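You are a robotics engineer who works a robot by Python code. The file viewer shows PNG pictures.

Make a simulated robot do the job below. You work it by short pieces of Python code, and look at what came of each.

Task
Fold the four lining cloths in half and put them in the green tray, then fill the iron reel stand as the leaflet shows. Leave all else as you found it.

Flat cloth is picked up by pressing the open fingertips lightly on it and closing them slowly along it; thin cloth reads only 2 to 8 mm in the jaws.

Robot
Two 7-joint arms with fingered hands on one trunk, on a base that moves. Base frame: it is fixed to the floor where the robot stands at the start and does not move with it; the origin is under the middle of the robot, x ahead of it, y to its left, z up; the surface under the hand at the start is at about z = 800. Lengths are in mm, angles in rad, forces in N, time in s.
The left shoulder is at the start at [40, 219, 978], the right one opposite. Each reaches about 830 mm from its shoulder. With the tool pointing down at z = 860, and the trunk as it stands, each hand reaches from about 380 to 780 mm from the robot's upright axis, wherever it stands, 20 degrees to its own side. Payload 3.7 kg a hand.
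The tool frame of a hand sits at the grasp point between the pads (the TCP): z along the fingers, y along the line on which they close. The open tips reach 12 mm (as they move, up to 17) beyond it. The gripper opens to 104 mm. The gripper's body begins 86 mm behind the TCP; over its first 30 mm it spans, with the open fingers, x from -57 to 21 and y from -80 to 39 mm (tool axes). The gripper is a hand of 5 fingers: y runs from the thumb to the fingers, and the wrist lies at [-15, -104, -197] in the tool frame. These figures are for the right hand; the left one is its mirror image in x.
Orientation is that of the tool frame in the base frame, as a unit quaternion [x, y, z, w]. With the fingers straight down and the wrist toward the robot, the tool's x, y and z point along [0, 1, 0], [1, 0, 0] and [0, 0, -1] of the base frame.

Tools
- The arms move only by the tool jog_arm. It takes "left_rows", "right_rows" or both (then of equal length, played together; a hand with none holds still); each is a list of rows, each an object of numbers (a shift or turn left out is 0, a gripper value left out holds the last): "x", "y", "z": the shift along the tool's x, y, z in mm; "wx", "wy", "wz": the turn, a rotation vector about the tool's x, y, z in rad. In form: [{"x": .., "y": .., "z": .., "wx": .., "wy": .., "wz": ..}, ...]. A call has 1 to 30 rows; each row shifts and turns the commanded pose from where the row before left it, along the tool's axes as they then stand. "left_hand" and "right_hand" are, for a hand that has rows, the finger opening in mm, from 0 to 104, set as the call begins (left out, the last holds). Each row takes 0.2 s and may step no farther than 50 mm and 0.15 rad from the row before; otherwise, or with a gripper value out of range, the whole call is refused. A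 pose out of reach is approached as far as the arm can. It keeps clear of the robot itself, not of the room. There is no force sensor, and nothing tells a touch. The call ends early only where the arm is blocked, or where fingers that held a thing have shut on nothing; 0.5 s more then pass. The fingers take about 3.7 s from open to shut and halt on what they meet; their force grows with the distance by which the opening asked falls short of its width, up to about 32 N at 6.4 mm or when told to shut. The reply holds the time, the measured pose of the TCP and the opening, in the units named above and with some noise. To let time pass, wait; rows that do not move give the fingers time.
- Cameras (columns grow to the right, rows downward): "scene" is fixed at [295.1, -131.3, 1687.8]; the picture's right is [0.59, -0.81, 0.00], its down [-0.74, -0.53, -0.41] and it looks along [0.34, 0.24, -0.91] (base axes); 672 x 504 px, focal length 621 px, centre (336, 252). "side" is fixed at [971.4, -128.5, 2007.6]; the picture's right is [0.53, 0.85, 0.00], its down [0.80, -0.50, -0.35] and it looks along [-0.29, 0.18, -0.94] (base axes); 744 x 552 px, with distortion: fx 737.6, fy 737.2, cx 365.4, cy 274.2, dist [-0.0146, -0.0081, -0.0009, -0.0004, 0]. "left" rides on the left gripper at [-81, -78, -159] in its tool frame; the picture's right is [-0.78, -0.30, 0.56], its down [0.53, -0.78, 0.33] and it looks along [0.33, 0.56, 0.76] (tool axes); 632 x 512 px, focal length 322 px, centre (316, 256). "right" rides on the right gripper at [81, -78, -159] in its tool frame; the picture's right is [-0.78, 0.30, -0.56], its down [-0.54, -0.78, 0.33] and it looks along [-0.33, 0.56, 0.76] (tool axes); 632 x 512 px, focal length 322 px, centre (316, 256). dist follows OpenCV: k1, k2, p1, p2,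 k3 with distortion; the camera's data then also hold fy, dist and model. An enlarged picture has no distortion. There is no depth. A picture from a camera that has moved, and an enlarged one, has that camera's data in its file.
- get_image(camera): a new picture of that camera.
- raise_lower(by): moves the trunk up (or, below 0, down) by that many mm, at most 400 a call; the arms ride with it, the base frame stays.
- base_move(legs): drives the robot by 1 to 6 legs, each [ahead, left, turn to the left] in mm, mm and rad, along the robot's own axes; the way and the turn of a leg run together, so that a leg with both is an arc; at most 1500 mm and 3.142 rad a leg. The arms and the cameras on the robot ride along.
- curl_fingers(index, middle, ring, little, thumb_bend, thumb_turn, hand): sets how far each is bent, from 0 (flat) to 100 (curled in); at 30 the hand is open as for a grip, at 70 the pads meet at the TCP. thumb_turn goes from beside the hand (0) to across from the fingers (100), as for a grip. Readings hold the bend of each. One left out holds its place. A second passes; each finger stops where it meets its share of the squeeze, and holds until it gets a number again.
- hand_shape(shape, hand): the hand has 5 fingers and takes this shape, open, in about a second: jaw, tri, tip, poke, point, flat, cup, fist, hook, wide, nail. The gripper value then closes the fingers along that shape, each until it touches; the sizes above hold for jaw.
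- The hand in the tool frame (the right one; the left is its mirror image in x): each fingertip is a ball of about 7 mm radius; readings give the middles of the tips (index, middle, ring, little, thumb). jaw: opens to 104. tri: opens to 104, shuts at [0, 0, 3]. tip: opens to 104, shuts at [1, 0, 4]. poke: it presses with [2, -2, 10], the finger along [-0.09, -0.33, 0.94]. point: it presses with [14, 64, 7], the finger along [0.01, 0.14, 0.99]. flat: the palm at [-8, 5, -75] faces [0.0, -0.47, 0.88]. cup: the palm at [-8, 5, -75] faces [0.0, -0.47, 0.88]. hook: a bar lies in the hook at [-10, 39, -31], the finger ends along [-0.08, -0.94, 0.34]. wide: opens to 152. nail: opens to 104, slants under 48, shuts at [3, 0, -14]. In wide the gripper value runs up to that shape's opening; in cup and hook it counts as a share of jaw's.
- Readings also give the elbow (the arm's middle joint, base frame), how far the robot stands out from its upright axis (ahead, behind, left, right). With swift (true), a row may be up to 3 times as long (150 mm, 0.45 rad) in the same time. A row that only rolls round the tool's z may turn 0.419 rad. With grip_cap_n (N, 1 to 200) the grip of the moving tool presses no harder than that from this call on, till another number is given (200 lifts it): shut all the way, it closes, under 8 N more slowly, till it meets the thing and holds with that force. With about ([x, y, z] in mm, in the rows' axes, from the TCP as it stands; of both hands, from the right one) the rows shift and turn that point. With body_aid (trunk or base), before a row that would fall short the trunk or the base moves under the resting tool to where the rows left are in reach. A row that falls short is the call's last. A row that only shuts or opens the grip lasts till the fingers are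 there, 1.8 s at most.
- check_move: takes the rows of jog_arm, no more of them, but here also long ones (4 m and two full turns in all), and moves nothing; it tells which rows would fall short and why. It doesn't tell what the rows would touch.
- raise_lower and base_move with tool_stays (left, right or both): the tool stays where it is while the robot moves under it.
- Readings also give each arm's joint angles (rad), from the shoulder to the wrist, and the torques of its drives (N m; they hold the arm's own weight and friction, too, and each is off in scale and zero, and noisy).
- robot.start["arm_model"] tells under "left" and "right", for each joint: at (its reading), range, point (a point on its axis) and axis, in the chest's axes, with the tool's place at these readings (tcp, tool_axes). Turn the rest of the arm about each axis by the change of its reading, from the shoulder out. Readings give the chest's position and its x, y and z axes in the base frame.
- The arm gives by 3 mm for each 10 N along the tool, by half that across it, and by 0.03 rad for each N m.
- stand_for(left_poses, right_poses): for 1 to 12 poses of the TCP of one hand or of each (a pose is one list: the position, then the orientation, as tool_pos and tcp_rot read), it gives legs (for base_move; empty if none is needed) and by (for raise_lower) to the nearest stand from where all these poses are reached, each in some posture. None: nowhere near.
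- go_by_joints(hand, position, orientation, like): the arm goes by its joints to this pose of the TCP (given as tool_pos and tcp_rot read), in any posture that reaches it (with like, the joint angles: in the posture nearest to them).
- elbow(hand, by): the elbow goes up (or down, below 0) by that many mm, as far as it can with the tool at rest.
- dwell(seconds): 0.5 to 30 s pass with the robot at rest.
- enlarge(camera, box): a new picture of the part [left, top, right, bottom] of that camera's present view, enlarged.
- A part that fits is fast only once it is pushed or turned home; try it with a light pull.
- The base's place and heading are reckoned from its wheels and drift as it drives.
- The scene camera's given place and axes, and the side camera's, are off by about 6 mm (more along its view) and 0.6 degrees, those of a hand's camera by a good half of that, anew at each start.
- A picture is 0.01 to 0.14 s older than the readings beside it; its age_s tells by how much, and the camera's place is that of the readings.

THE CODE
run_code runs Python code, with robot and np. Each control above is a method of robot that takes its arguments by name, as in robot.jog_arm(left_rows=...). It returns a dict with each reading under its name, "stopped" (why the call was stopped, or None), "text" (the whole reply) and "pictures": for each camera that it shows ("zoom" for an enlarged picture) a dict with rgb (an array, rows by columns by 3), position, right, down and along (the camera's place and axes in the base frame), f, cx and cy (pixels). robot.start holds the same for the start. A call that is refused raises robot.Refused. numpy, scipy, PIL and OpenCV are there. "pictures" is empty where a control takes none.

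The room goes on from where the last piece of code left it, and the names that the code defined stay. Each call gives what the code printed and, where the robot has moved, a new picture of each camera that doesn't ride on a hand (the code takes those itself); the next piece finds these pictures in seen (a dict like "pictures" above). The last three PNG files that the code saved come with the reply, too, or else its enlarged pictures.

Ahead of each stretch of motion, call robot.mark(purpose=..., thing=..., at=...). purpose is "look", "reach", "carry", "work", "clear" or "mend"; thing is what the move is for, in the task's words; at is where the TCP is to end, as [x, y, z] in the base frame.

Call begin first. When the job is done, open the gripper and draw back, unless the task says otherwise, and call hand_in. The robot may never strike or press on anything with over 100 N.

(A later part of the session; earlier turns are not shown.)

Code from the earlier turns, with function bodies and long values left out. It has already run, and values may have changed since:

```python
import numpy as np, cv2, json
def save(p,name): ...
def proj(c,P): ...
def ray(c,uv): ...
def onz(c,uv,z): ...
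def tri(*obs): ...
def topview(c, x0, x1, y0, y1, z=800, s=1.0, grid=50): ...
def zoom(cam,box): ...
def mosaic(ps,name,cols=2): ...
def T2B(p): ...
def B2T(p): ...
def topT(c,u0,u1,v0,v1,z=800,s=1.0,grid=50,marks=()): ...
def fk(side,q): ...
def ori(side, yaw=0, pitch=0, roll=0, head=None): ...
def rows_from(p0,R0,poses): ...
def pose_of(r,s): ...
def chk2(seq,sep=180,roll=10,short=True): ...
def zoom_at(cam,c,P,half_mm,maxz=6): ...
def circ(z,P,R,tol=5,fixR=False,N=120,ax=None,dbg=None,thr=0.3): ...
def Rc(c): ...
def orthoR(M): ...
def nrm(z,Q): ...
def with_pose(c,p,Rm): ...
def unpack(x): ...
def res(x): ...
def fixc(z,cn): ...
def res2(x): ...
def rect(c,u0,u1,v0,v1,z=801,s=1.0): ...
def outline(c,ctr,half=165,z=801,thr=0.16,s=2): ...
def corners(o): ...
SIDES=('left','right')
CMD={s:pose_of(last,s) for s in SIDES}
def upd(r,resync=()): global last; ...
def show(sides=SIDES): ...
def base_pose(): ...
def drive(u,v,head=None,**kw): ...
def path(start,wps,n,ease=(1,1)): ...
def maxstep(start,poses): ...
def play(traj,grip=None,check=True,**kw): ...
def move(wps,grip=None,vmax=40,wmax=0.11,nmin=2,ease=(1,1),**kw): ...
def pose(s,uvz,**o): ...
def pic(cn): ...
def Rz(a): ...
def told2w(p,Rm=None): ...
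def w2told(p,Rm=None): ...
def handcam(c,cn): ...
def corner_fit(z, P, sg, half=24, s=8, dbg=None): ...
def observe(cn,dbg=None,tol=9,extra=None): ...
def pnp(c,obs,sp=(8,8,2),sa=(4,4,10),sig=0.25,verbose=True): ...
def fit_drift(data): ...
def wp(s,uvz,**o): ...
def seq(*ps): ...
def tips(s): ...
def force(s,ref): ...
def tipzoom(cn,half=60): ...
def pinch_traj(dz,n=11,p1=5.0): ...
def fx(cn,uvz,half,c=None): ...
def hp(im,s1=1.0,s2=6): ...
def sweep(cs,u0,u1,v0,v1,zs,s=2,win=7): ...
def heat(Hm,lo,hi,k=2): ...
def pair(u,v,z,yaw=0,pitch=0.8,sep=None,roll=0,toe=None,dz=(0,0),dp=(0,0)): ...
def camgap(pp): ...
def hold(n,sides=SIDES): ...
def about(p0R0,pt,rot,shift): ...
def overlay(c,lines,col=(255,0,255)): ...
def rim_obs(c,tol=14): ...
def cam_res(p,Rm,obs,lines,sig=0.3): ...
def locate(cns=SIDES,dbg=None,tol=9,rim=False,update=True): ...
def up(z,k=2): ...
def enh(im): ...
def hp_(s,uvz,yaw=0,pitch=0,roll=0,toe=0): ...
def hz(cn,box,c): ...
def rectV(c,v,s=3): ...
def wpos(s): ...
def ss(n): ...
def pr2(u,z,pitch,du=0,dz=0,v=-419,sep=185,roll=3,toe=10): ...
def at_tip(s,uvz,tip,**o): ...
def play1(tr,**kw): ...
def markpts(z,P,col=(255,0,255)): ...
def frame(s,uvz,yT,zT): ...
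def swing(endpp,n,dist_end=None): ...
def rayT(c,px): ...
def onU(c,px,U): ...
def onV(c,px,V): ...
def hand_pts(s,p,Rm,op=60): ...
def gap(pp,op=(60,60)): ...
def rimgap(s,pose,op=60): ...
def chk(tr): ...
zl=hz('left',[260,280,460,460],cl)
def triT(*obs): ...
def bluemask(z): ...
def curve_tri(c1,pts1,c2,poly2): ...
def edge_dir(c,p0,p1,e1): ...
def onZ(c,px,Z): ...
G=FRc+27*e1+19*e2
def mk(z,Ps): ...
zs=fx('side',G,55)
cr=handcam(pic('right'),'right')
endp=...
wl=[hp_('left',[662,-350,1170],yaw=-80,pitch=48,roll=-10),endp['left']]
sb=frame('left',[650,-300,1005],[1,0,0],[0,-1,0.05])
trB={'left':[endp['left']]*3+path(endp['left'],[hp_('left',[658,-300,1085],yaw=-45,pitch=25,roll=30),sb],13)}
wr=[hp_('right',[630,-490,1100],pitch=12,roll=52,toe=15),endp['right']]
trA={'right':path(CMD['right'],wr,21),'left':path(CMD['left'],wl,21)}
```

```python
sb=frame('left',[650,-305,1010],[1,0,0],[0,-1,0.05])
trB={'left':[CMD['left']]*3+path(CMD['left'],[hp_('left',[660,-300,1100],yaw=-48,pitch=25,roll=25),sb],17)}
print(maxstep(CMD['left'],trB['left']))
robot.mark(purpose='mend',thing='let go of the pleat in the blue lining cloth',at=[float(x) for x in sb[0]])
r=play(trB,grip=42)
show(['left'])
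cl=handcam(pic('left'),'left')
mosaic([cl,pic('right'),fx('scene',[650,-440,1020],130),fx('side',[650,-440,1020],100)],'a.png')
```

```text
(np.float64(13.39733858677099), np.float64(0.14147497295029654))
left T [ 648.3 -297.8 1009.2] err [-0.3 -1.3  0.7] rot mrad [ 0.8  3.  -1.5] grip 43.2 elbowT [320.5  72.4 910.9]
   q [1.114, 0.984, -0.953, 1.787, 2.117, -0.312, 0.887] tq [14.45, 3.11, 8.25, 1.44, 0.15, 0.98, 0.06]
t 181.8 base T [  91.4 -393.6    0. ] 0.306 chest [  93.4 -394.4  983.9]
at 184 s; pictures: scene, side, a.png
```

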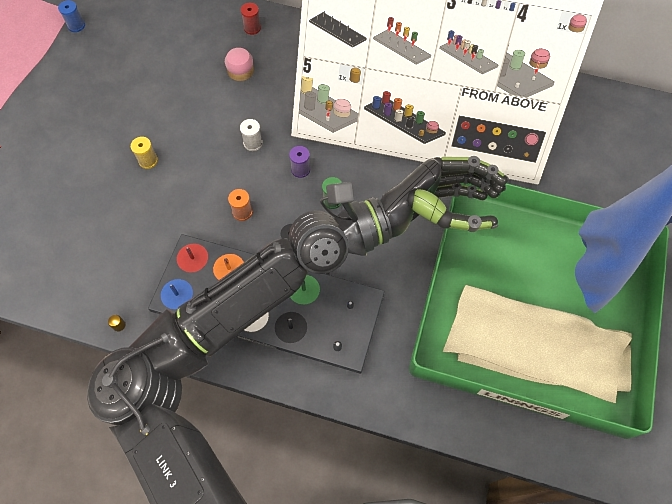

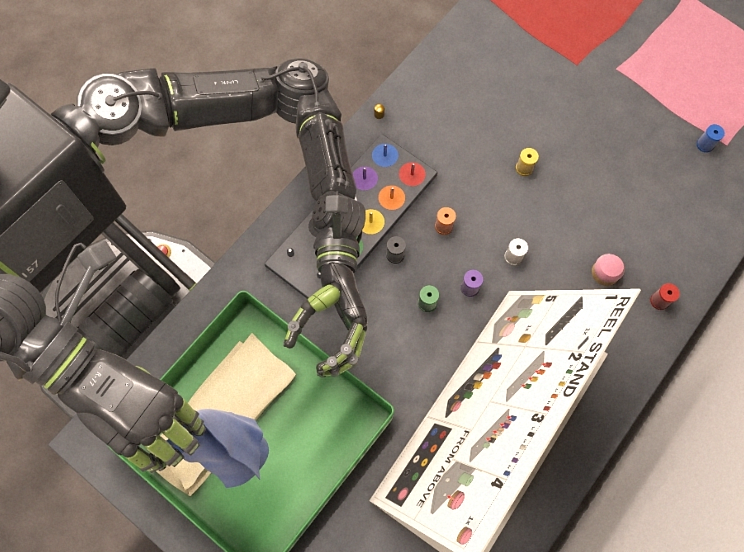

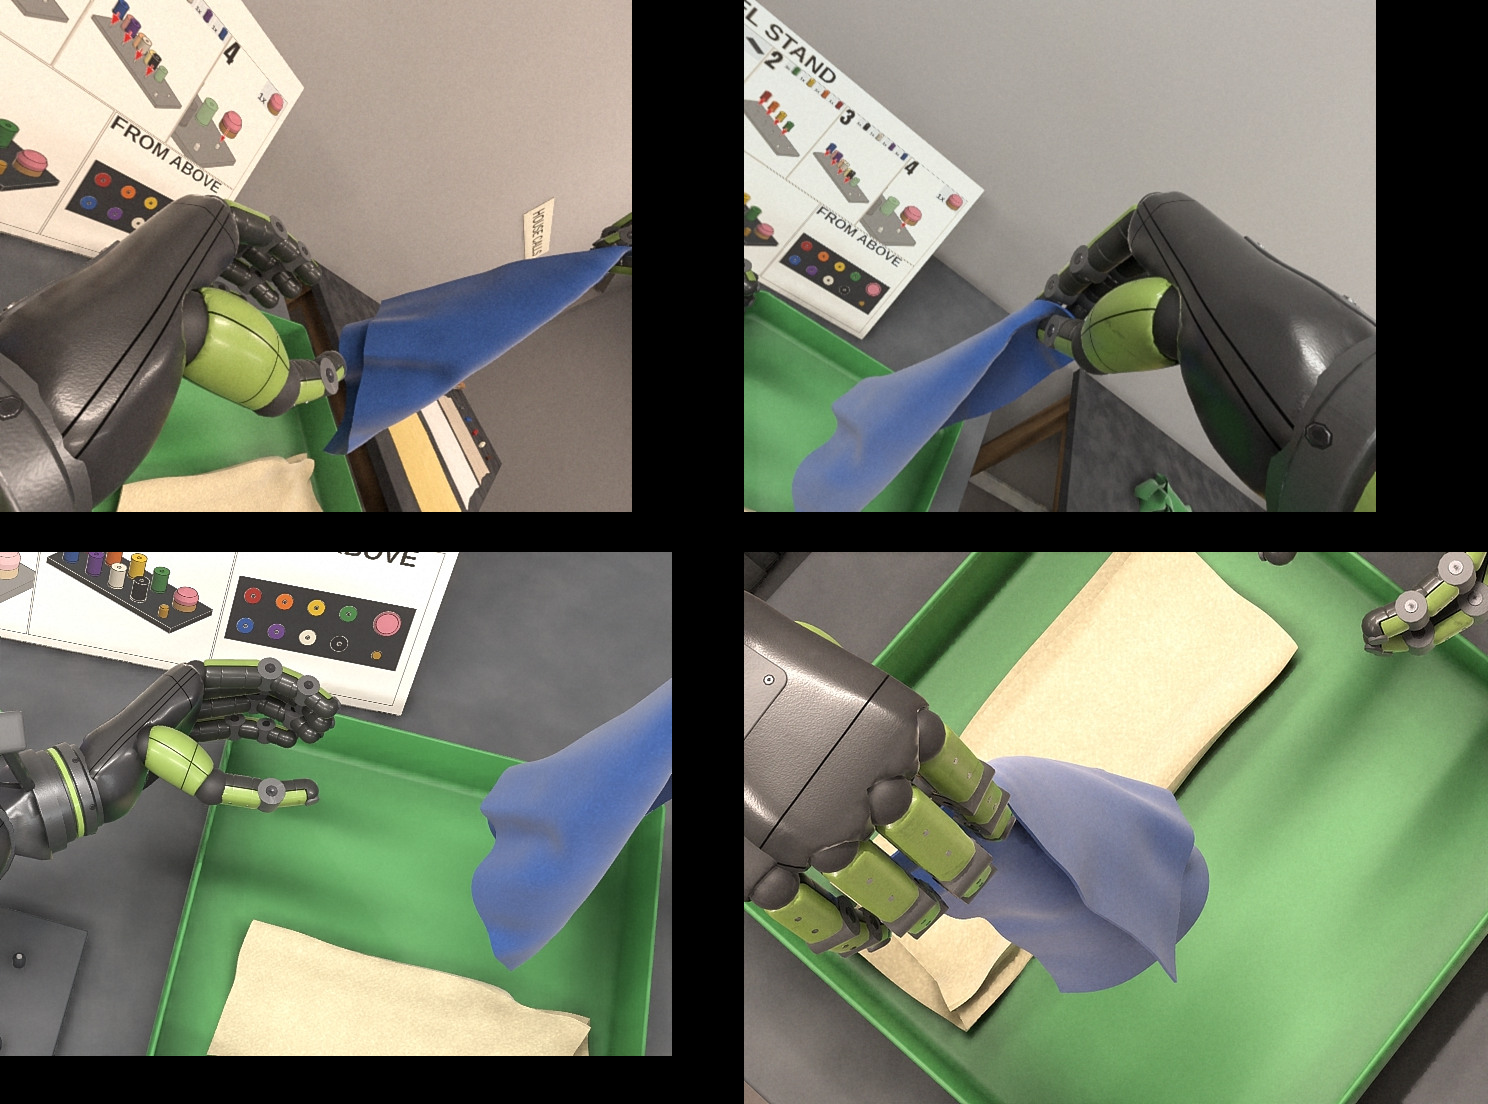

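```python
cl=handcam(pic('left'),'left')
zl=hz('left',[300,220,640,480],cl); zs=fx('side',[670,-450,1020],55)
mosaic([enh(np.asarray(zl['rgb'])),enh(np.asarray(zs['rgb']))],'a.png')
```

```text
Traceback (most recent call last):
  File "code91", line 2, in <module>
    zl=hz('left',[300,220,640,480],cl); zs=fx('side',[670,-450,1020],55)
  File "code38", line 2, in hz
    def hz(cn,box,c): return with_pose(zoom(cn,box),c['position'],Rc(c))
                                       ~~~~^^^^^^^^
  File "code3", line 2, in zoom
    return robot.enlarge(camera=cam,box=[int(round(b)) for b in box])['pictures']['zoom']
           ~~~~~~~~~~~~~^^^^^^^^^^^^^^^^^^^^^^^^^^^^^^^^^^^^^^^^^^^^^
Refused: 640 is not a number from 0 to 632
at 184 s; pictures: none, as the robot has not moved
```

```python
zl=hz('left',[300,220,630,480],cl); zs=fx('side',[670,-450,1020],55)
mosaic([enh(np.asarray(zl['rgb'])),enh(np.asarray(zs['rgb']))],'a.png')
```

```text
at 184 s; pictures: a.png
```

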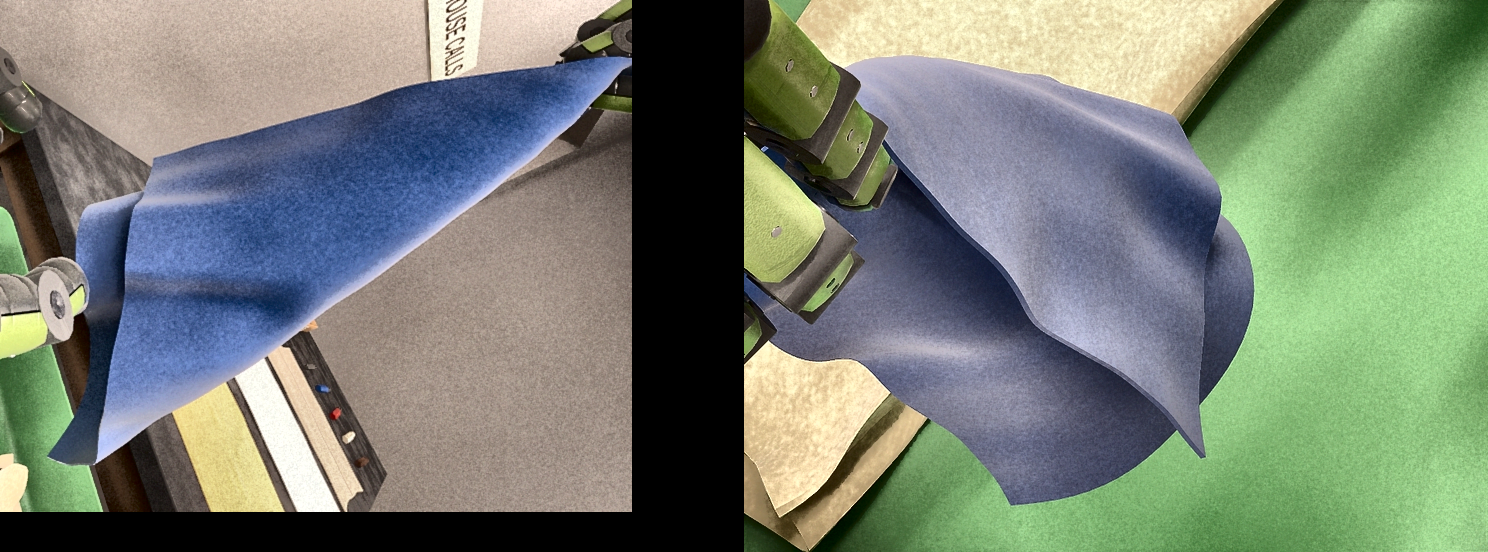

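```python
FLc,e=triT((zl,(154,157)),(zs,(461,458))); print(FLc,e)
fars=[(461,458),(430,420),(395,385),(345,355),(300,328),(280,300),(260,268),(200,205),(150,150)]
E1=curve_tri(zl,[(190,149),(230,138),(280,123),(340,106),(400,88),(480,80)],zs,fars)
lefts=[(461,458),(458,400),(458,330),(463,260),(477,205),(465,170),(432,115),(370,93),(310,76)]
E2=curve_tri(zl,[(148,178),(137,202),(128,240),(125,275)],zs,lefts)
print(wpos('right'))
```

```text
[ 711.3 -468.4 1010. ] [0.5, 0.5]
(190, 149) [428. 418.] [ 703.5 -465.7 1030.8] [0.0, 0.0]
(230, 138) [399. 389.] [ 697.9 -464.6 1052.5] [0.1, 0.1]
(280, 123) [360. 364.] [ 692.7 -465.3 1078.1] [0.1, 0.1]
(340, 106) [312. 335.] [ 686.3 -466.6 1106.5] [0.0, 0.0]
(400, 88) [274. 291.] [ 679.8 -464.1 1132.8] [0.0, 0.0]
(480, 80) [208. 213.] [ 665.3 -460.5 1159.9] [0.0, 0.0]
(148, 178) [458. 346.] [ 694.  -449.8 1006.5] [0.0, 0.0]
(137, 202) [476. 203.] [ 675.  -422.3 1003.4] [0.0, 0.0]
(128, 240) [449. 143.] [ 658.5 -415.5  994.1] [0.1, 0.1]
(125, 275) [412. 108.] [ 644.6 -414.5  986.9] [0.0, 0.0]
[ 650. -470. 1205.]
at 184 s; pictures: none, as the robot has not moved
```

```python
def rotz(v,a): return Rz(np.radians(a))@np.asarray(v,float)
for yaw,pos in [(100,[640,-490,1195]),(110,[630,-490,1195]),(100,[620,-490,1190]),(115,[610,-490,1190])]:
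    er=hp_('right',pos,yaw=yaw,pitch=25,roll=0,toe=8)
    c=np.array(pos)+rotz(FLc-[650,-470,1205],yaw); a1=rotz([-0.30,0.08,0.95],yaw); a2=rotz([-0.58,0.76,-0.25],yaw)
    Gp=c+27*a1+19*a2; zT=np.array([-0.42,-0.88,-0.22]); zT/=np.linalg.norm(zT); up_=a1-zT*(a1@zT); up_/=np.linalg.norm(up_); yT=np.cross(zT,-up_)
    pl=frame('left',Gp-60*zT,yT,zT); gl=frame('left',Gp,yT,zT)
    tr={'right':path(CMD['right'],[er],20),'left':path(CMD['left'],[pl,gl],20)}
    print(yaw,c.round(),a2.round(2),yT.round(2),maxstep(CMD['right'],tr['right']),chk(tr),gap({'left':gl,'right':er},(40,0)))
```

```text
100 [ 628. -430. 1000.] [-0.7 -0.7 -0.2] [ 0.9 -0.4 -0.1] (np.float64(1.5640401001056687), np.float64(0.11144218693093243)) right hand would fall short: row 15, 16, 17, 18 (row 15: the arm is stretched; short by 1.0 mm and 0.087 rad; the last pose is in reach with the trunk moved by 150.0 mm; with body_aid the robot looks for a place from which the rows are in reach)
left  149.77039549650192
110 [ 608. -433. 1000.] [-0.5 -0.8 -0.2] [ 0.9 -0.4 -0.1] (np.float64(1.9155500912551933), np.float64(0.1225864056240257)) right hand would fall short: row 14, 15, 16, 17, 18 (row 14: joint 4 at its end (1 is at the shoulder); short by 2.0 mm and 0.07 rad; the last pose is in reach with the trunk moved by 200.0 mm; with body_aid the robot looks for a place from which the rows are in reach)
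left  149.7293588933351
100 [ 608. -430.  995.] [-0.7 -0.7 -0.2] [ 0.9 -0.4 -0.1] (np.float64(2.4934874132348335), np.float64(0.11144218693093243)) right hand would fall short: row 16, 17, 18 (row 16: the arm is stretched; short by 1.0 mm and 0.07 rad; the last pose is in reach with the trunk moved by 200.0 mm; with body_aid the robot looks for a place from which the rows are in reach)
left  149.77039549650215
115 [ 583. -435.  995.] [-0.4 -0.8 -0.2] [ 0.9 -0.4 -0.2] (np.float64(3.0118772364018347), np.float64(0.12815851497057237)) right hand would fall short: row 15, 16, 17, 18 (row 15: the arm is stretched; short by 2.0 mm and 0.122 rad; the last pose is in reach with the trunk moved by 200.0 mm; with body_aid the robot looks for a place from which the rows are in reach)
left  149.74397169766598
at 184 s; pictures: scene, side
```

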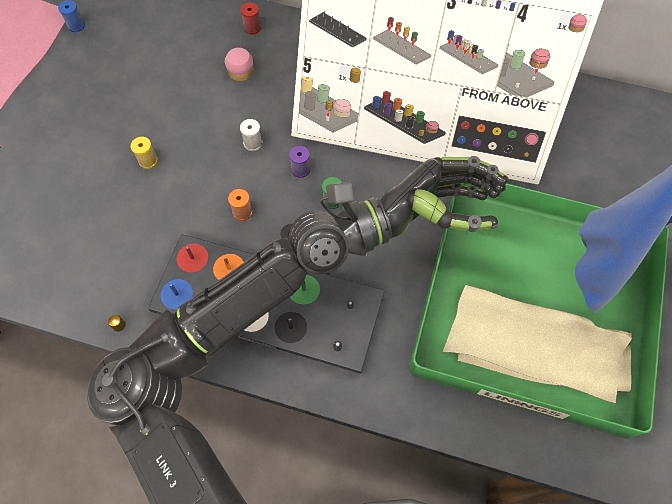

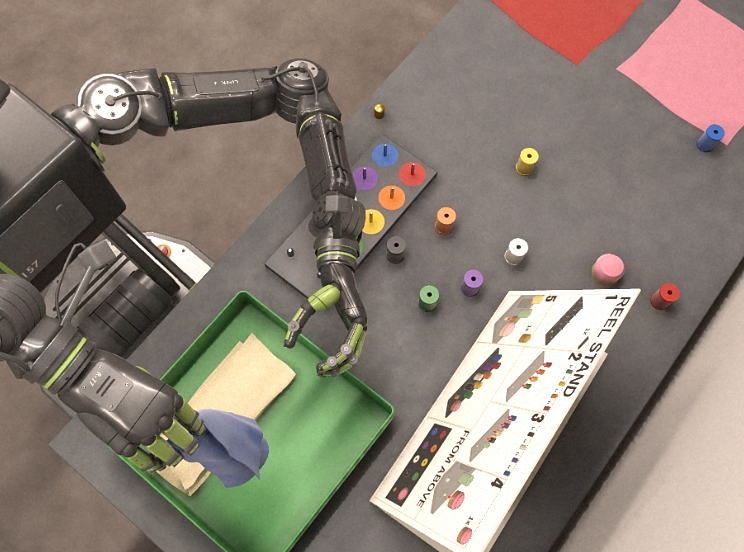

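```python
for yaw,pos,pitch,roll in [(100,[610,-500,1185],35,-10),(100,[610,-500,1185],40,-15),(100,[570,-500,1185],30,-10),(90,[590,-500,1185],28,-10),(105,[590,-500,1185],40,-20)]:
    er=hp_('right',pos,yaw=yaw,pitch=pitch,roll=roll,toe=8)
    tr={'right':path(CMD['right'],[er],20)}
    print(yaw,pos,pitch,roll,maxstep(CMD['right'],tr['right']),chk(tr))
```

```text
100 [610, -500, 1185] 35 -10 (np.float64(3.438517645910165), np.float64(0.10661336856735264)) every row is in reach
right 
100 [610, -500, 1185] 40 -15 (np.float64(3.4385176459101654), np.float64(0.10413226561360228)) every row is in reach
right 
100 [570, -500, 1185] 30 -10 (np.float64(5.6029612776766005), np.float64(0.10673850669389372)) every row is in reach
right 
90 [590, -500, 1185] 28 -10 (np.float64(4.469616879595329), np.float64(0.09578045777628694)) every row is in reach
right 
105 [590, -500, 1185] 40 -20 (np.float64(4.469616879595328), np.float64(0.10710916922593733)) every row is in reach
right
at 184 s; pictures: scene, side
```

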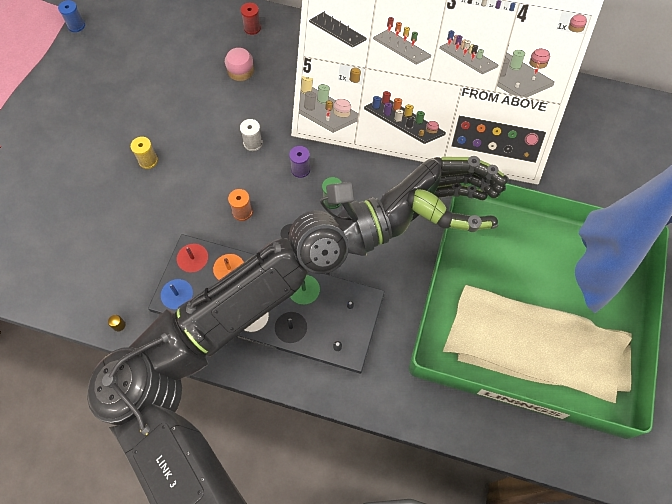

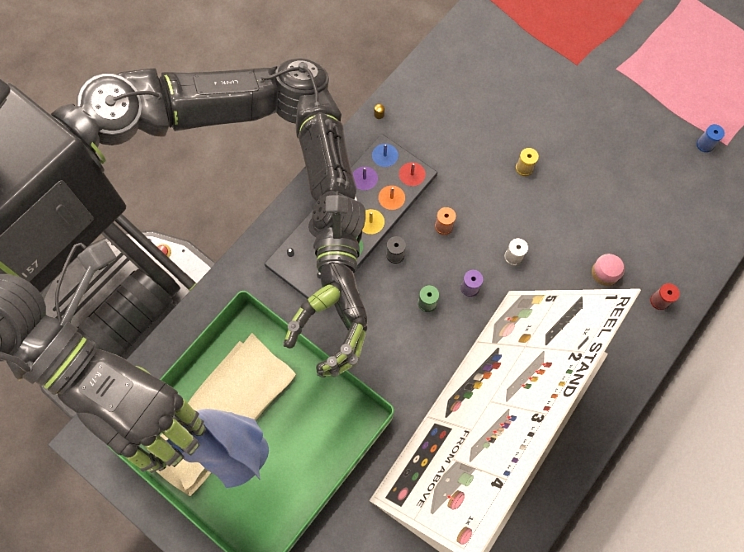

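```python
pos=[605,-490,1185]; er=hp_('right',pos,yaw=100,pitch=35,roll=-10,toe=8)
c=np.array(pos)+rotz(FLc-[650,-470,1205],100); a1=rotz([-0.30,0.08,0.95],100); a2=rotz([-0.58,0.76,-0.25],100)
Gp=c+27*a1+19*a2; zT=np.array([-0.40,-0.89,-0.18]); zT/=np.linalg.norm(zT); up_=a1-zT*(a1@zT); up_/=np.linalg.norm(up_); yT=np.cross(zT,-up_)
pl=frame('left',Gp-100*zT,yT,zT); print(Gp,Gp-100*zT)
tr={'right':path(CMD['right'],[er],18),'left':path(CMD['left'],[pl],18)}
robot.mark(purpose='mend',thing='turn the hanging blue lining cloth toward the left hand',at=[float(x) for x in er[0]])
r=play(tr)
show()
cl=handcam(pic('left'),'left')
zl=hz('left',[280,220,560,450],cl); zs=fx('side',Gp,60); zc=fx('scene',Gp,70)
mosaic([cl,enh(np.asarray(zl['rgb'])),enh(np.asarray(zs['rgb'])),enh(np.asarray(zc['rgb']))],'a.png')
```

```text
[ 579.8 -451.6 1010.9] [ 620.1 -361.9 1029. ]
left T [ 617.8 -353.3 1027.7] err [-0.2 -0.3  0.2] rot mrad [0.8 3.6 0.9] grip 43.2 elbowT [382.7  20.8 939.9]
   q [1.337, 0.752, -0.946, 1.511, 2.21, -0.916, 0.768] tq [15.48, 1.71, 7.92, 1.54, 0.67, 0.82, -0.01]
right T [ 601.6 -481.1 1187.8] err [ 0.1 -0.1  0.8] rot mrad [5.1 2.8 1.7] grip 0.0 elbowT [ 408.3 -706.1 1099. ]
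   q [1.906, 0.305, -0.787, 0.644, 2.257, -1.719, -1.045] tq [17.5, -1.73, 3.14, 2.76, 0.96, 0.88, 0.14]
t 188.9 base T [  91.4 -393.6    0. ] 0.306 chest [  94.3 -395.2  984.3]
at 189 s; pictures: scene, side, a.png
```

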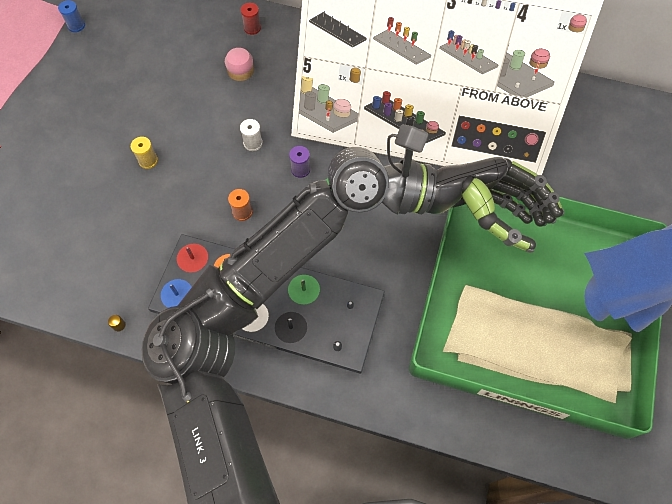

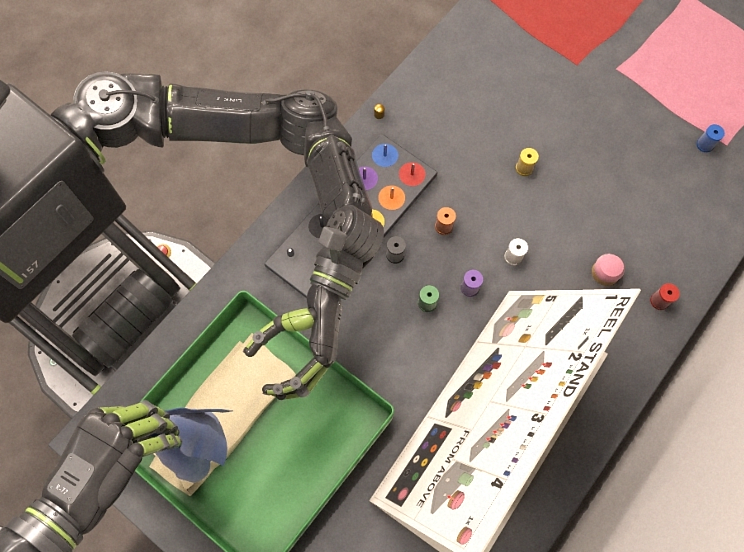

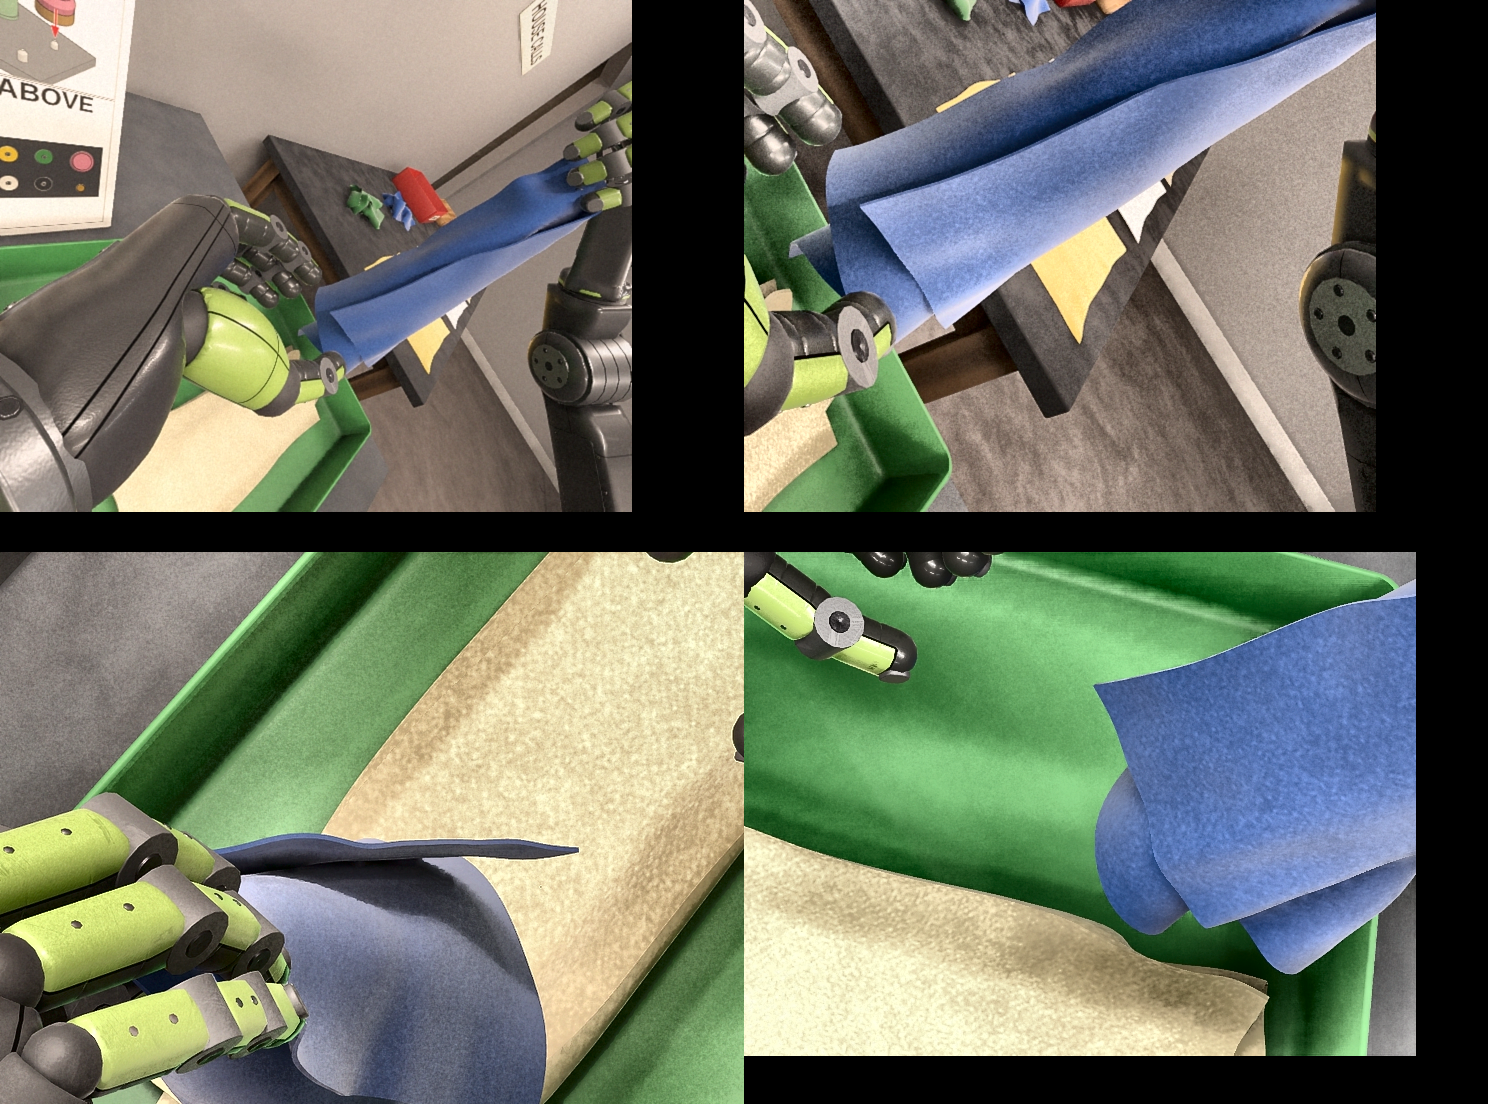

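```python
FLc,e=triT((zl,(118,204)),(zs,(579,298)),(zc,(351,133))); print(FLc,e)
print(triT((zs,(579,298)),(zc,(351,133))), triT((zl,(118,204)),(zs,(579,298))))
farc=[(351,133),(400,124),(450,111),(520,83),(590,56),(672,45)]
E1=curve_tri(zl,[(160,193),(210,177),(260,157),(320,130),(380,98)],zc,farc)
leftc=[(351,133),(372,170),(390,230),(402,285),(420,320),(445,350),(463,374)]
E2=curve_tri(zl,[(140,232),(165,268),(185,300),(203,328)],zc,leftc)
T=tips('left'); print(T[4],proj(zc,T2B(T[4])))
```

```text
[ 621.  -423.1  995. ] [1.4, 0.5, 1.6]
(array([ 621.1, -423.1,  997.7]), [0.1, 0.1]) (array([ 620.3, -422.9,  993.7]), [0.1, 0.1])
(160, 193) [368. 130.] [ 616.5 -424.5 1010.5] [0.0, 0.0]
(210, 177) [405. 123.] [ 613.  -430.6 1027.4] [0.0, 0.0]
(260, 157) [447. 112.] [ 610.9 -437.4 1044.1] [0.0, 0.0]
(320, 130) [494.  93.] [ 609.2 -443.4 1064.6] [0.1, 0.1]
(380, 98) [549.  72.] [ 609.  -451.1 1084.6] [0.1, 0.1]
(140, 232) [380. 196.] [ 607.6 -439.1  985.4] [0.0, 0.0]
(165, 268) [395. 251.] [ 590.8 -447.2  982.1] [0.0, 0.0]
(185, 300) [413. 307.] [ 575.4 -457.3  976.5] [0.0, 0.0]
(203, 328) [462. 373.] [ 560.1 -478.3  965.3] [1.8, 1.8]
[ 592.2 -354.3 1032. ] [160.9 110.7]
at 189 s; pictures: none, as the robot has not moved
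```

```python
lob=[(440,297),(465,308),(490,335),(515,390),(535,450),(546,500),(543,550)]
Lb=curve_tri(zl,[(90,152),(84,190),(86,240),(98,290)],zs,lob)
e1=np.array([-0.24,-0.23,0.94]); e2=np.array([-0.62,-0.68,-0.38])
Gp=FLc+27*e1+20*e2
zT=np.array([-0.50,-0.80,-0.31]); zT/=np.linalg.norm(zT); up_=e1-zT*(e1@zT); up_/=np.linalg.norm(up_); yT=np.cross(zT,-up_)
M=np.stack([-up_,yT,zT],1)
apex=np.array([605,-485,1160.])
for b in Lb:
    print([((b+(apex-b)*k-Gp)@M).round() for k in (0,0.15,0.3)])
print('flap',((np.r_[[FLc],E1[:3],E2[:2]]-Gp)@M).round())
gl=frame('left',Gp-3*yT,yT,zT); pl=frame('left',Gp-3*yT-45*zT,yT,zT)
tr={'left':path(CMD['left'],[pl,gl],9)}; print(maxstep(CMD['left'],tr['left']),chk(tr),gap({'left':gl,'right':CMD['right']}))
```

```text
(90, 152) [543. 550.] [ 648.1 -476.4  957. ] [0.5, 0.5]
(84, 190) [541. 479.] [ 634.2 -463.4  953.2] [0.0, 0.0]
(86, 240) [518. 399.] [ 614.8 -451.9  950.3] [0.0, 0.0]
(98, 290) [483. 328.] [ 594.8 -443.7  950.3] [0.1, 0.1]
[array([56., 52., 21.]), array([26., 50., 16.]), array([-5., 48., 11.])]
[array([59., 33., 19.]), array([28., 34., 14.]), array([-3., 34.,  9.])]
[array([60., 11., 20.]), array([29., 15., 15.]), array([-2., 19., 10.])]
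[array([ 57., -11.,  24.]), array([26., -3., 18.]), array([-4.,  4., 13.])]
flap [[ 26.   3. -20.]
 [ 10.   2. -21.]
 [ -9.   3. -20.]
 [-26.   7. -19.]
 [ 28.   0.   3.]
 [ 25.  -9.  19.]]
(np.float64(17.442015255502152), np.float64(0.08185596248282716)) every row is in reach
left  136.80238399811893
at 189 s; pictures: scene, side
```

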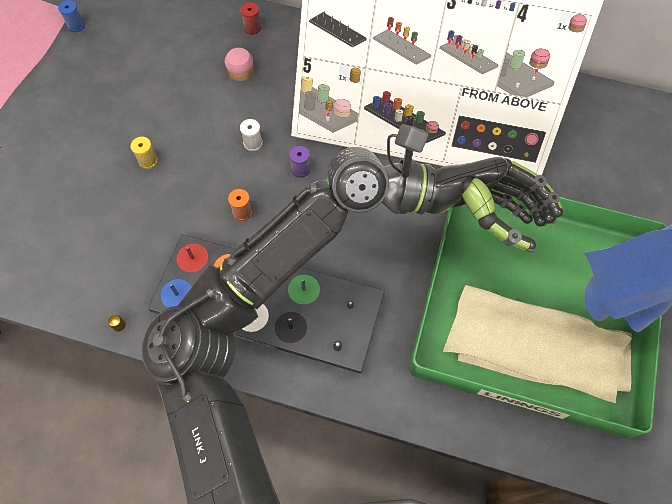

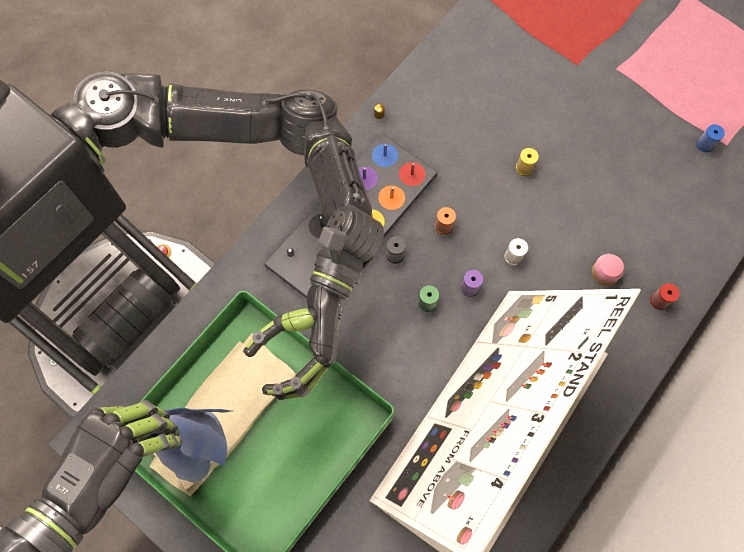

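```python
Gp=FLc+27*e1+17.5*e2
gl=frame('left',Gp-1*yT,yT,zT); pl=frame('left',Gp-1*yT-45*zT,yT,zT)
robot.mark(purpose='mend',thing='take the blue lining cloth by its second corner',at=[float(x) for x in gl[0]])
r=play({'left':path(CMD['left'],[pl,gl],9)},grip=34)
a=[hz('left',[240,220,420,400],cl),fx('scene',Gp,55)]
r=play({'left':[gl]*7},grip=0,grip_cap_n=8)
show(['left'])
cl=handcam(pic('left'),'left')
mosaic(a+[hz('left',[240,220,420,400],cl),fx('scene',Gp,55)],'a.png')
```

```text
left T [ 599.5 -432.9 1012.7] err [-0.4 -1.3  0.5] rot mrad [1.1 5.6 1.7] grip 0.0 elbowT [417.3 -34.6 932.9]
   q [1.34, 0.548, -0.963, 1.45, 2.162, -0.923, 0.534] tq [17.21, 1.0, 7.64, 1.78, 0.66, 0.78, 0.08]
t 195.3 base T [  91.4 -393.6    0. ] 0.306 chest [  94.3 -395.6  984.8]
at 195 s; pictures: scene, side, a.png
```

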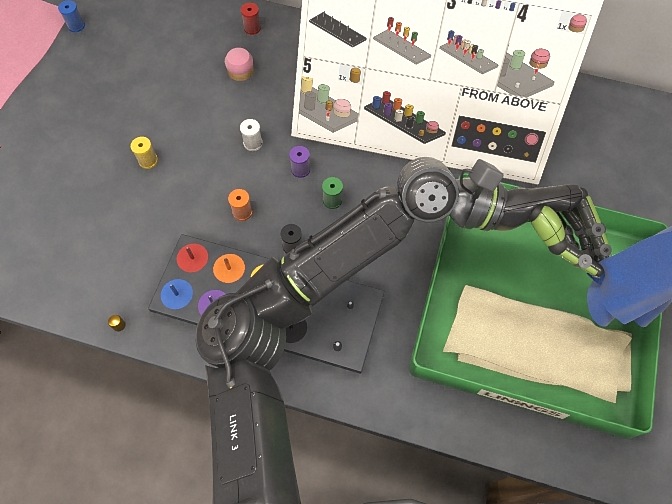

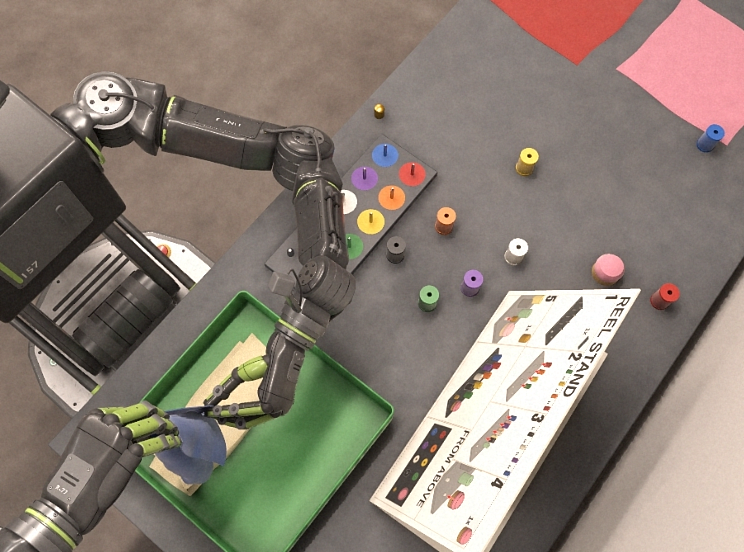

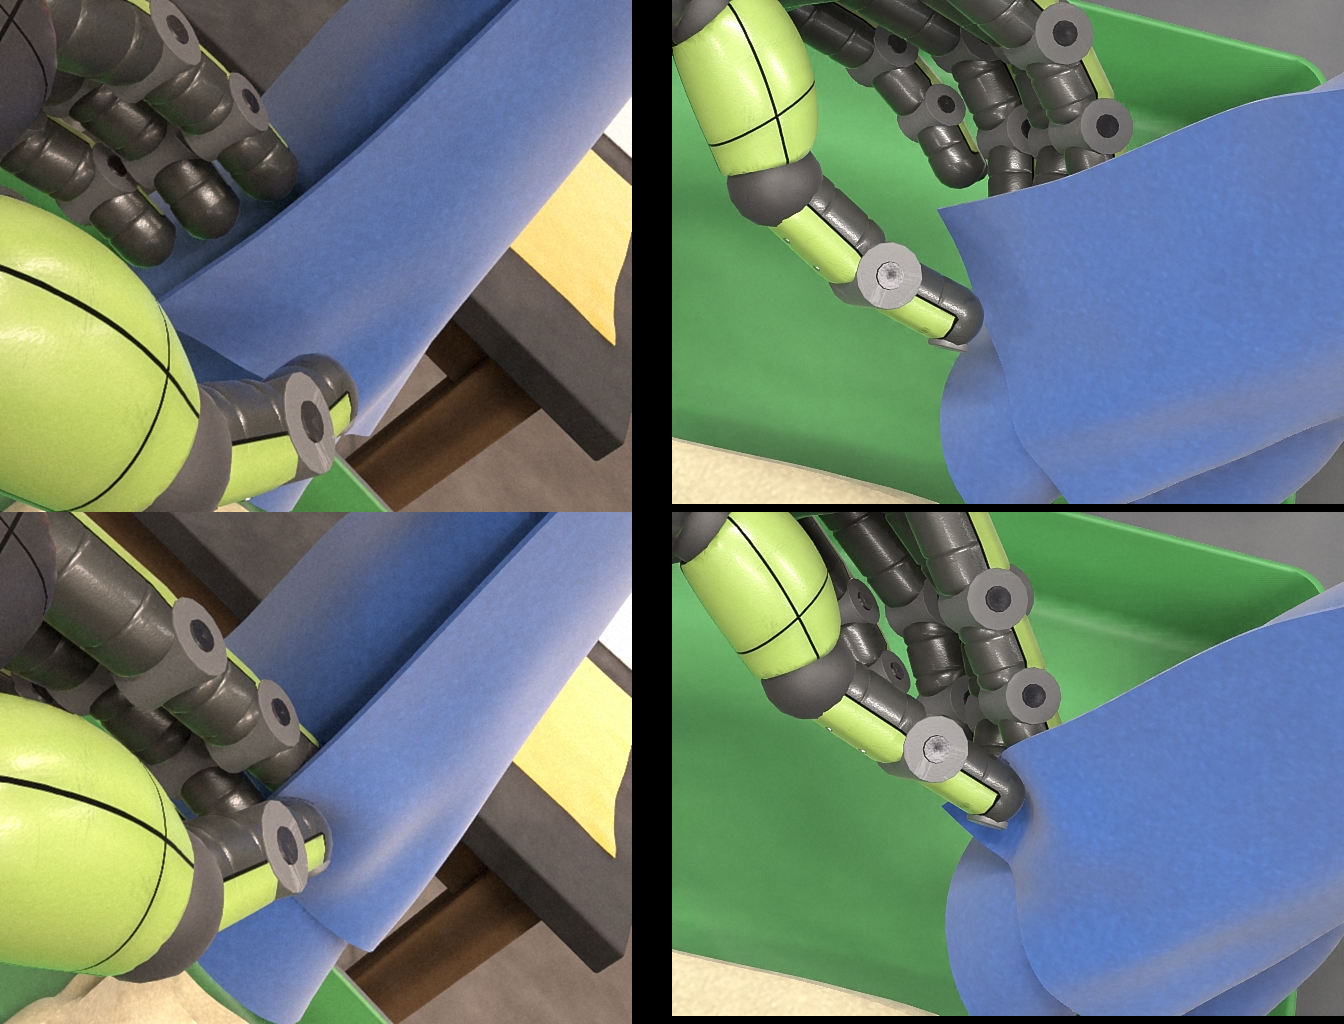

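```python
end=pr2(640,1100,12,v=-420,sep=189,roll=2,toe=9)
tr=swing(end,20)
print([maxstep(CMD[s],tr[s]) for s in SIDES],chk(tr))
gs=[round(gap({s:tr[s][i] for s in SIDES},(0,0))) for i in range(20)]; print(gs,camgap(end))
if min(gs)>12:
    robot.mark(purpose='work',thing='spread the blue lining cloth',at=[float(x) for x in end['left'][0]])
    r=play(tr); show()
    mosaic([pic('left'),pic('right'),fx('scene',[640,-420,980],150),fx('side',[640,-420,980],150)],'a.png')
```

```text
[(np.float64(10.311228349542512), np.float64(0.08777448109193355)), (np.float64(7.494160522393356), np.float64(0.10779945114674251))] every row is in reach
left 
[145, 145, 144, 143, 143, 144, 144, 144, 144, 144, 145, 146, 147, 137, 106, 76, 50, 31, 19, 15] 58.978117697536895
left T [ 638.1 -318.7 1098.9] err [-0.3 -1.8  0.4] rot mrad [ 2.2  4.4 -4.8] grip 0.0 elbowT [ 382.3  -43.6 1138.9]
   q [2.129, 0.522, -1.408, 1.52, 1.382, -1.478, 0.876] tq [14.86, -0.71, 6.88, -2.42, -0.72, 0.61, 0.1]
right T [ 636.2 -506.9 1101.8] err [-0.1 -1.  -0.2] rot mrad [1.2 1.5 2.8] grip 0.0 elbowT [ 356.8 -767.4 1141.9]
   q [2.145, 0.536, -1.431, 1.501, 1.415, -1.438, 0.827] tq [14.34, -2.5, 5.55, -1.52, -0.69, 0.68, 0.07]
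t 199.7 base T [  91.4 -393.6    0. ] 0.306 chest [  93.7 -395.6  984.9]
at 201 s; pictures: scene, side, a.png
```

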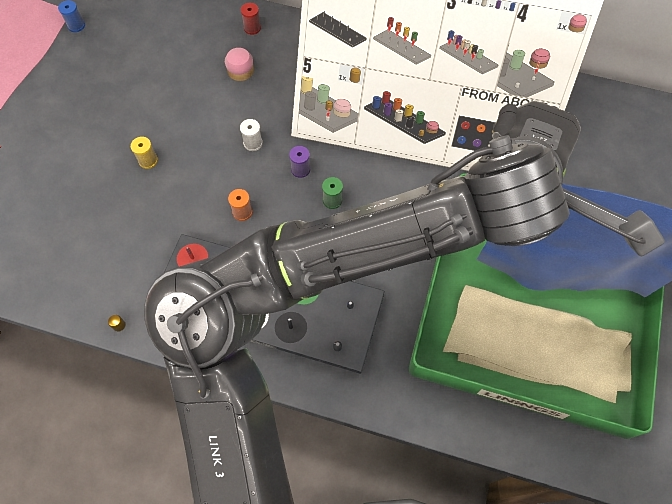

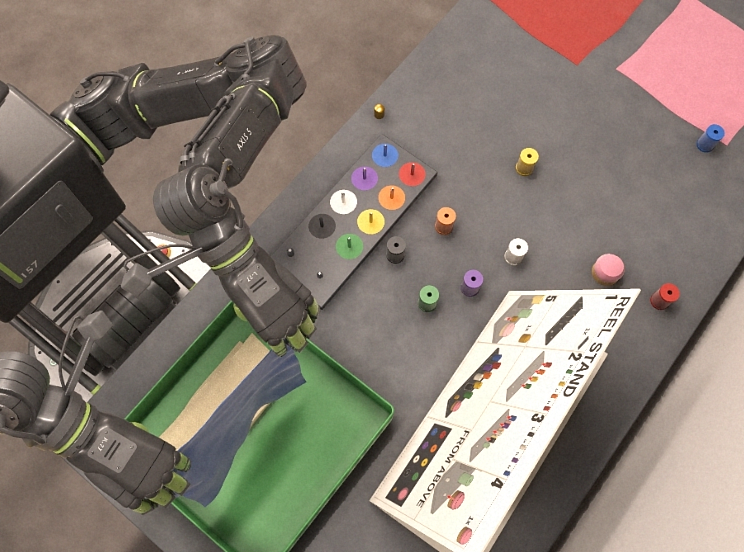

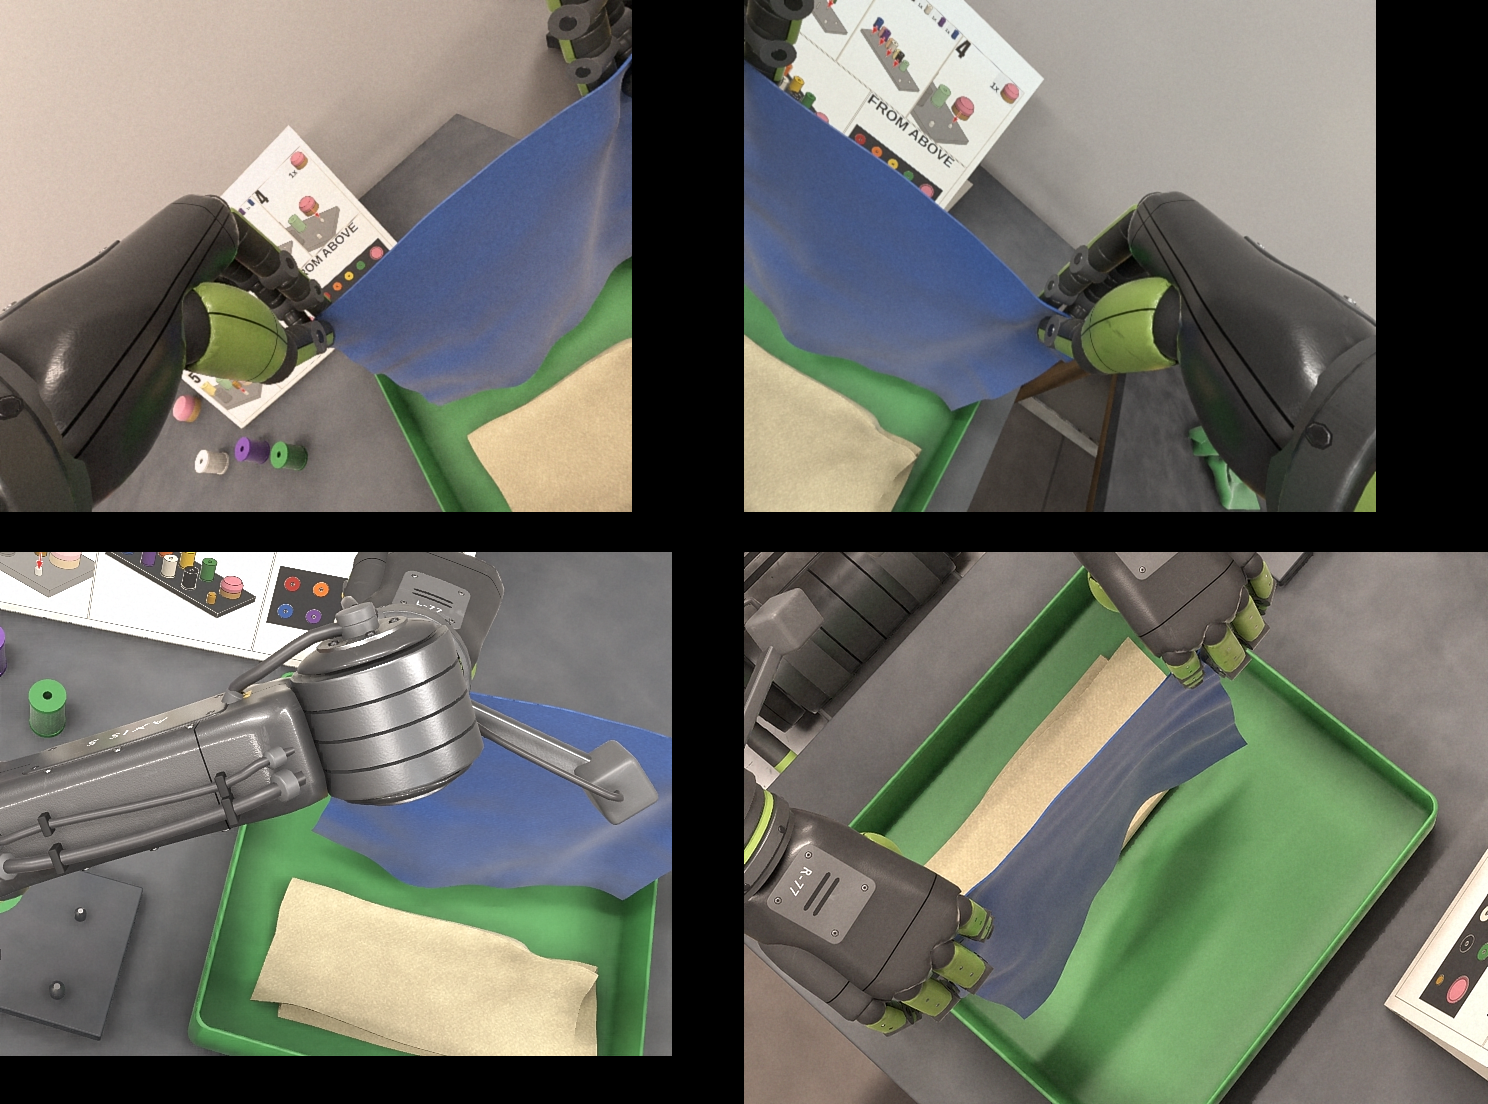

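```python
zc=fx('scene',[640,-420,980],150); zs=fx('side',[640,-420,980],150)
print(triT((zc,(313,279)),(zs,(503,192))),triT((zc,(623,347)),(zs,(283,467))))
bot=[(503,192),(460,215),(420,240),(395,260),(385,285),(370,315),(345,350),(330,385),(318,425),(300,450),(283,467)]
Bt=curve_tri(zc,[(350,295),(385,317),(410,333),(470,335),(520,334),(570,334)],zs,bot)
```

```text
(array([ 645.3, -314.8,  855. ]), [0.4, 0.4]) (array([ 652. , -551.7,  866.9]), [0.8, 0.8])
(350, 295) [464. 213.] [ 635.3 -344.3  864.7] [0.2, 0.2]
(385, 317) [426. 237.] [ 624.9 -374.   864.4] [0.1, 0.1]
(410, 333) [399. 257.] [ 618.9 -395.8  860.6] [0.2, 0.2]
(470, 335) [369. 316.] [ 630.1 -440.1  861.9] [0.0, 0.0]
(520, 334) [341. 359.] [ 636.7 -473.7  872.9] [0.0, 0.0]
(570, 334) [320. 419.] [ 650.7 -512.4  867. ] [0.0, 0.0]
at 201 s; pictures: 828_zoom.png, 829_zoom.png
```

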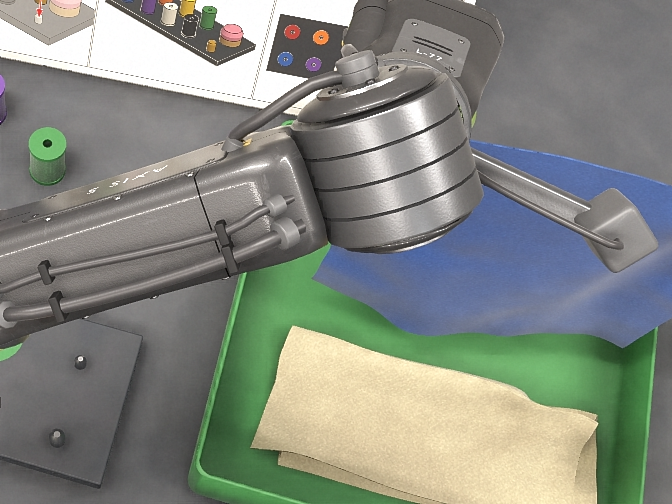

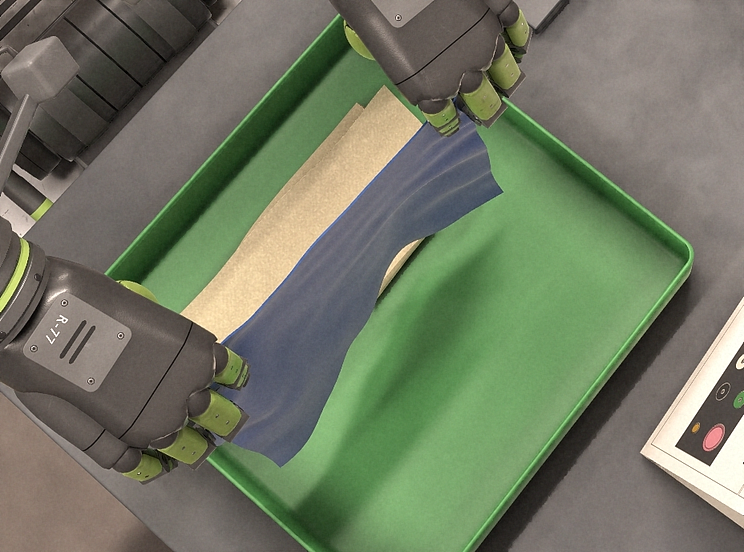

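```python
def pc(u,z,pitch,dz=8,du=0,v=-420,sep=189): return pr2(u,z,pitch,du=du,dz=dz,v=v,sep=sep,roll=2.5,toe=10)
W=[pc(648,1050,8),pc(666,1031,5),pc(702,995,5),pc(740,954,8),pc(752,934,14,dz=6)]
print([round(camgap(w)) for w in W])
robot.mark(purpose='work',thing='fold the blue lining cloth into the green tray',at=[float(x) for x in W[-1]['right'][0]])
r=move({s:[w[s] for w in W] for s in SIDES},vmax=15)
zs=fx('side',[690,-420,810],110); zc=fx('scene',[690,-420,810],120)
mosaic([pic('left'),pic('right')],'a.png')
mosaic([np.asarray(topT(z,590,790,-590,-250,z=806,s=2.2)) for z in (zs,zc)],'b.png',cols=1)
```

```text
[65, 65, 65, 65, 65]
at 206 s; pictures: scene, side, a.png, b.png
```

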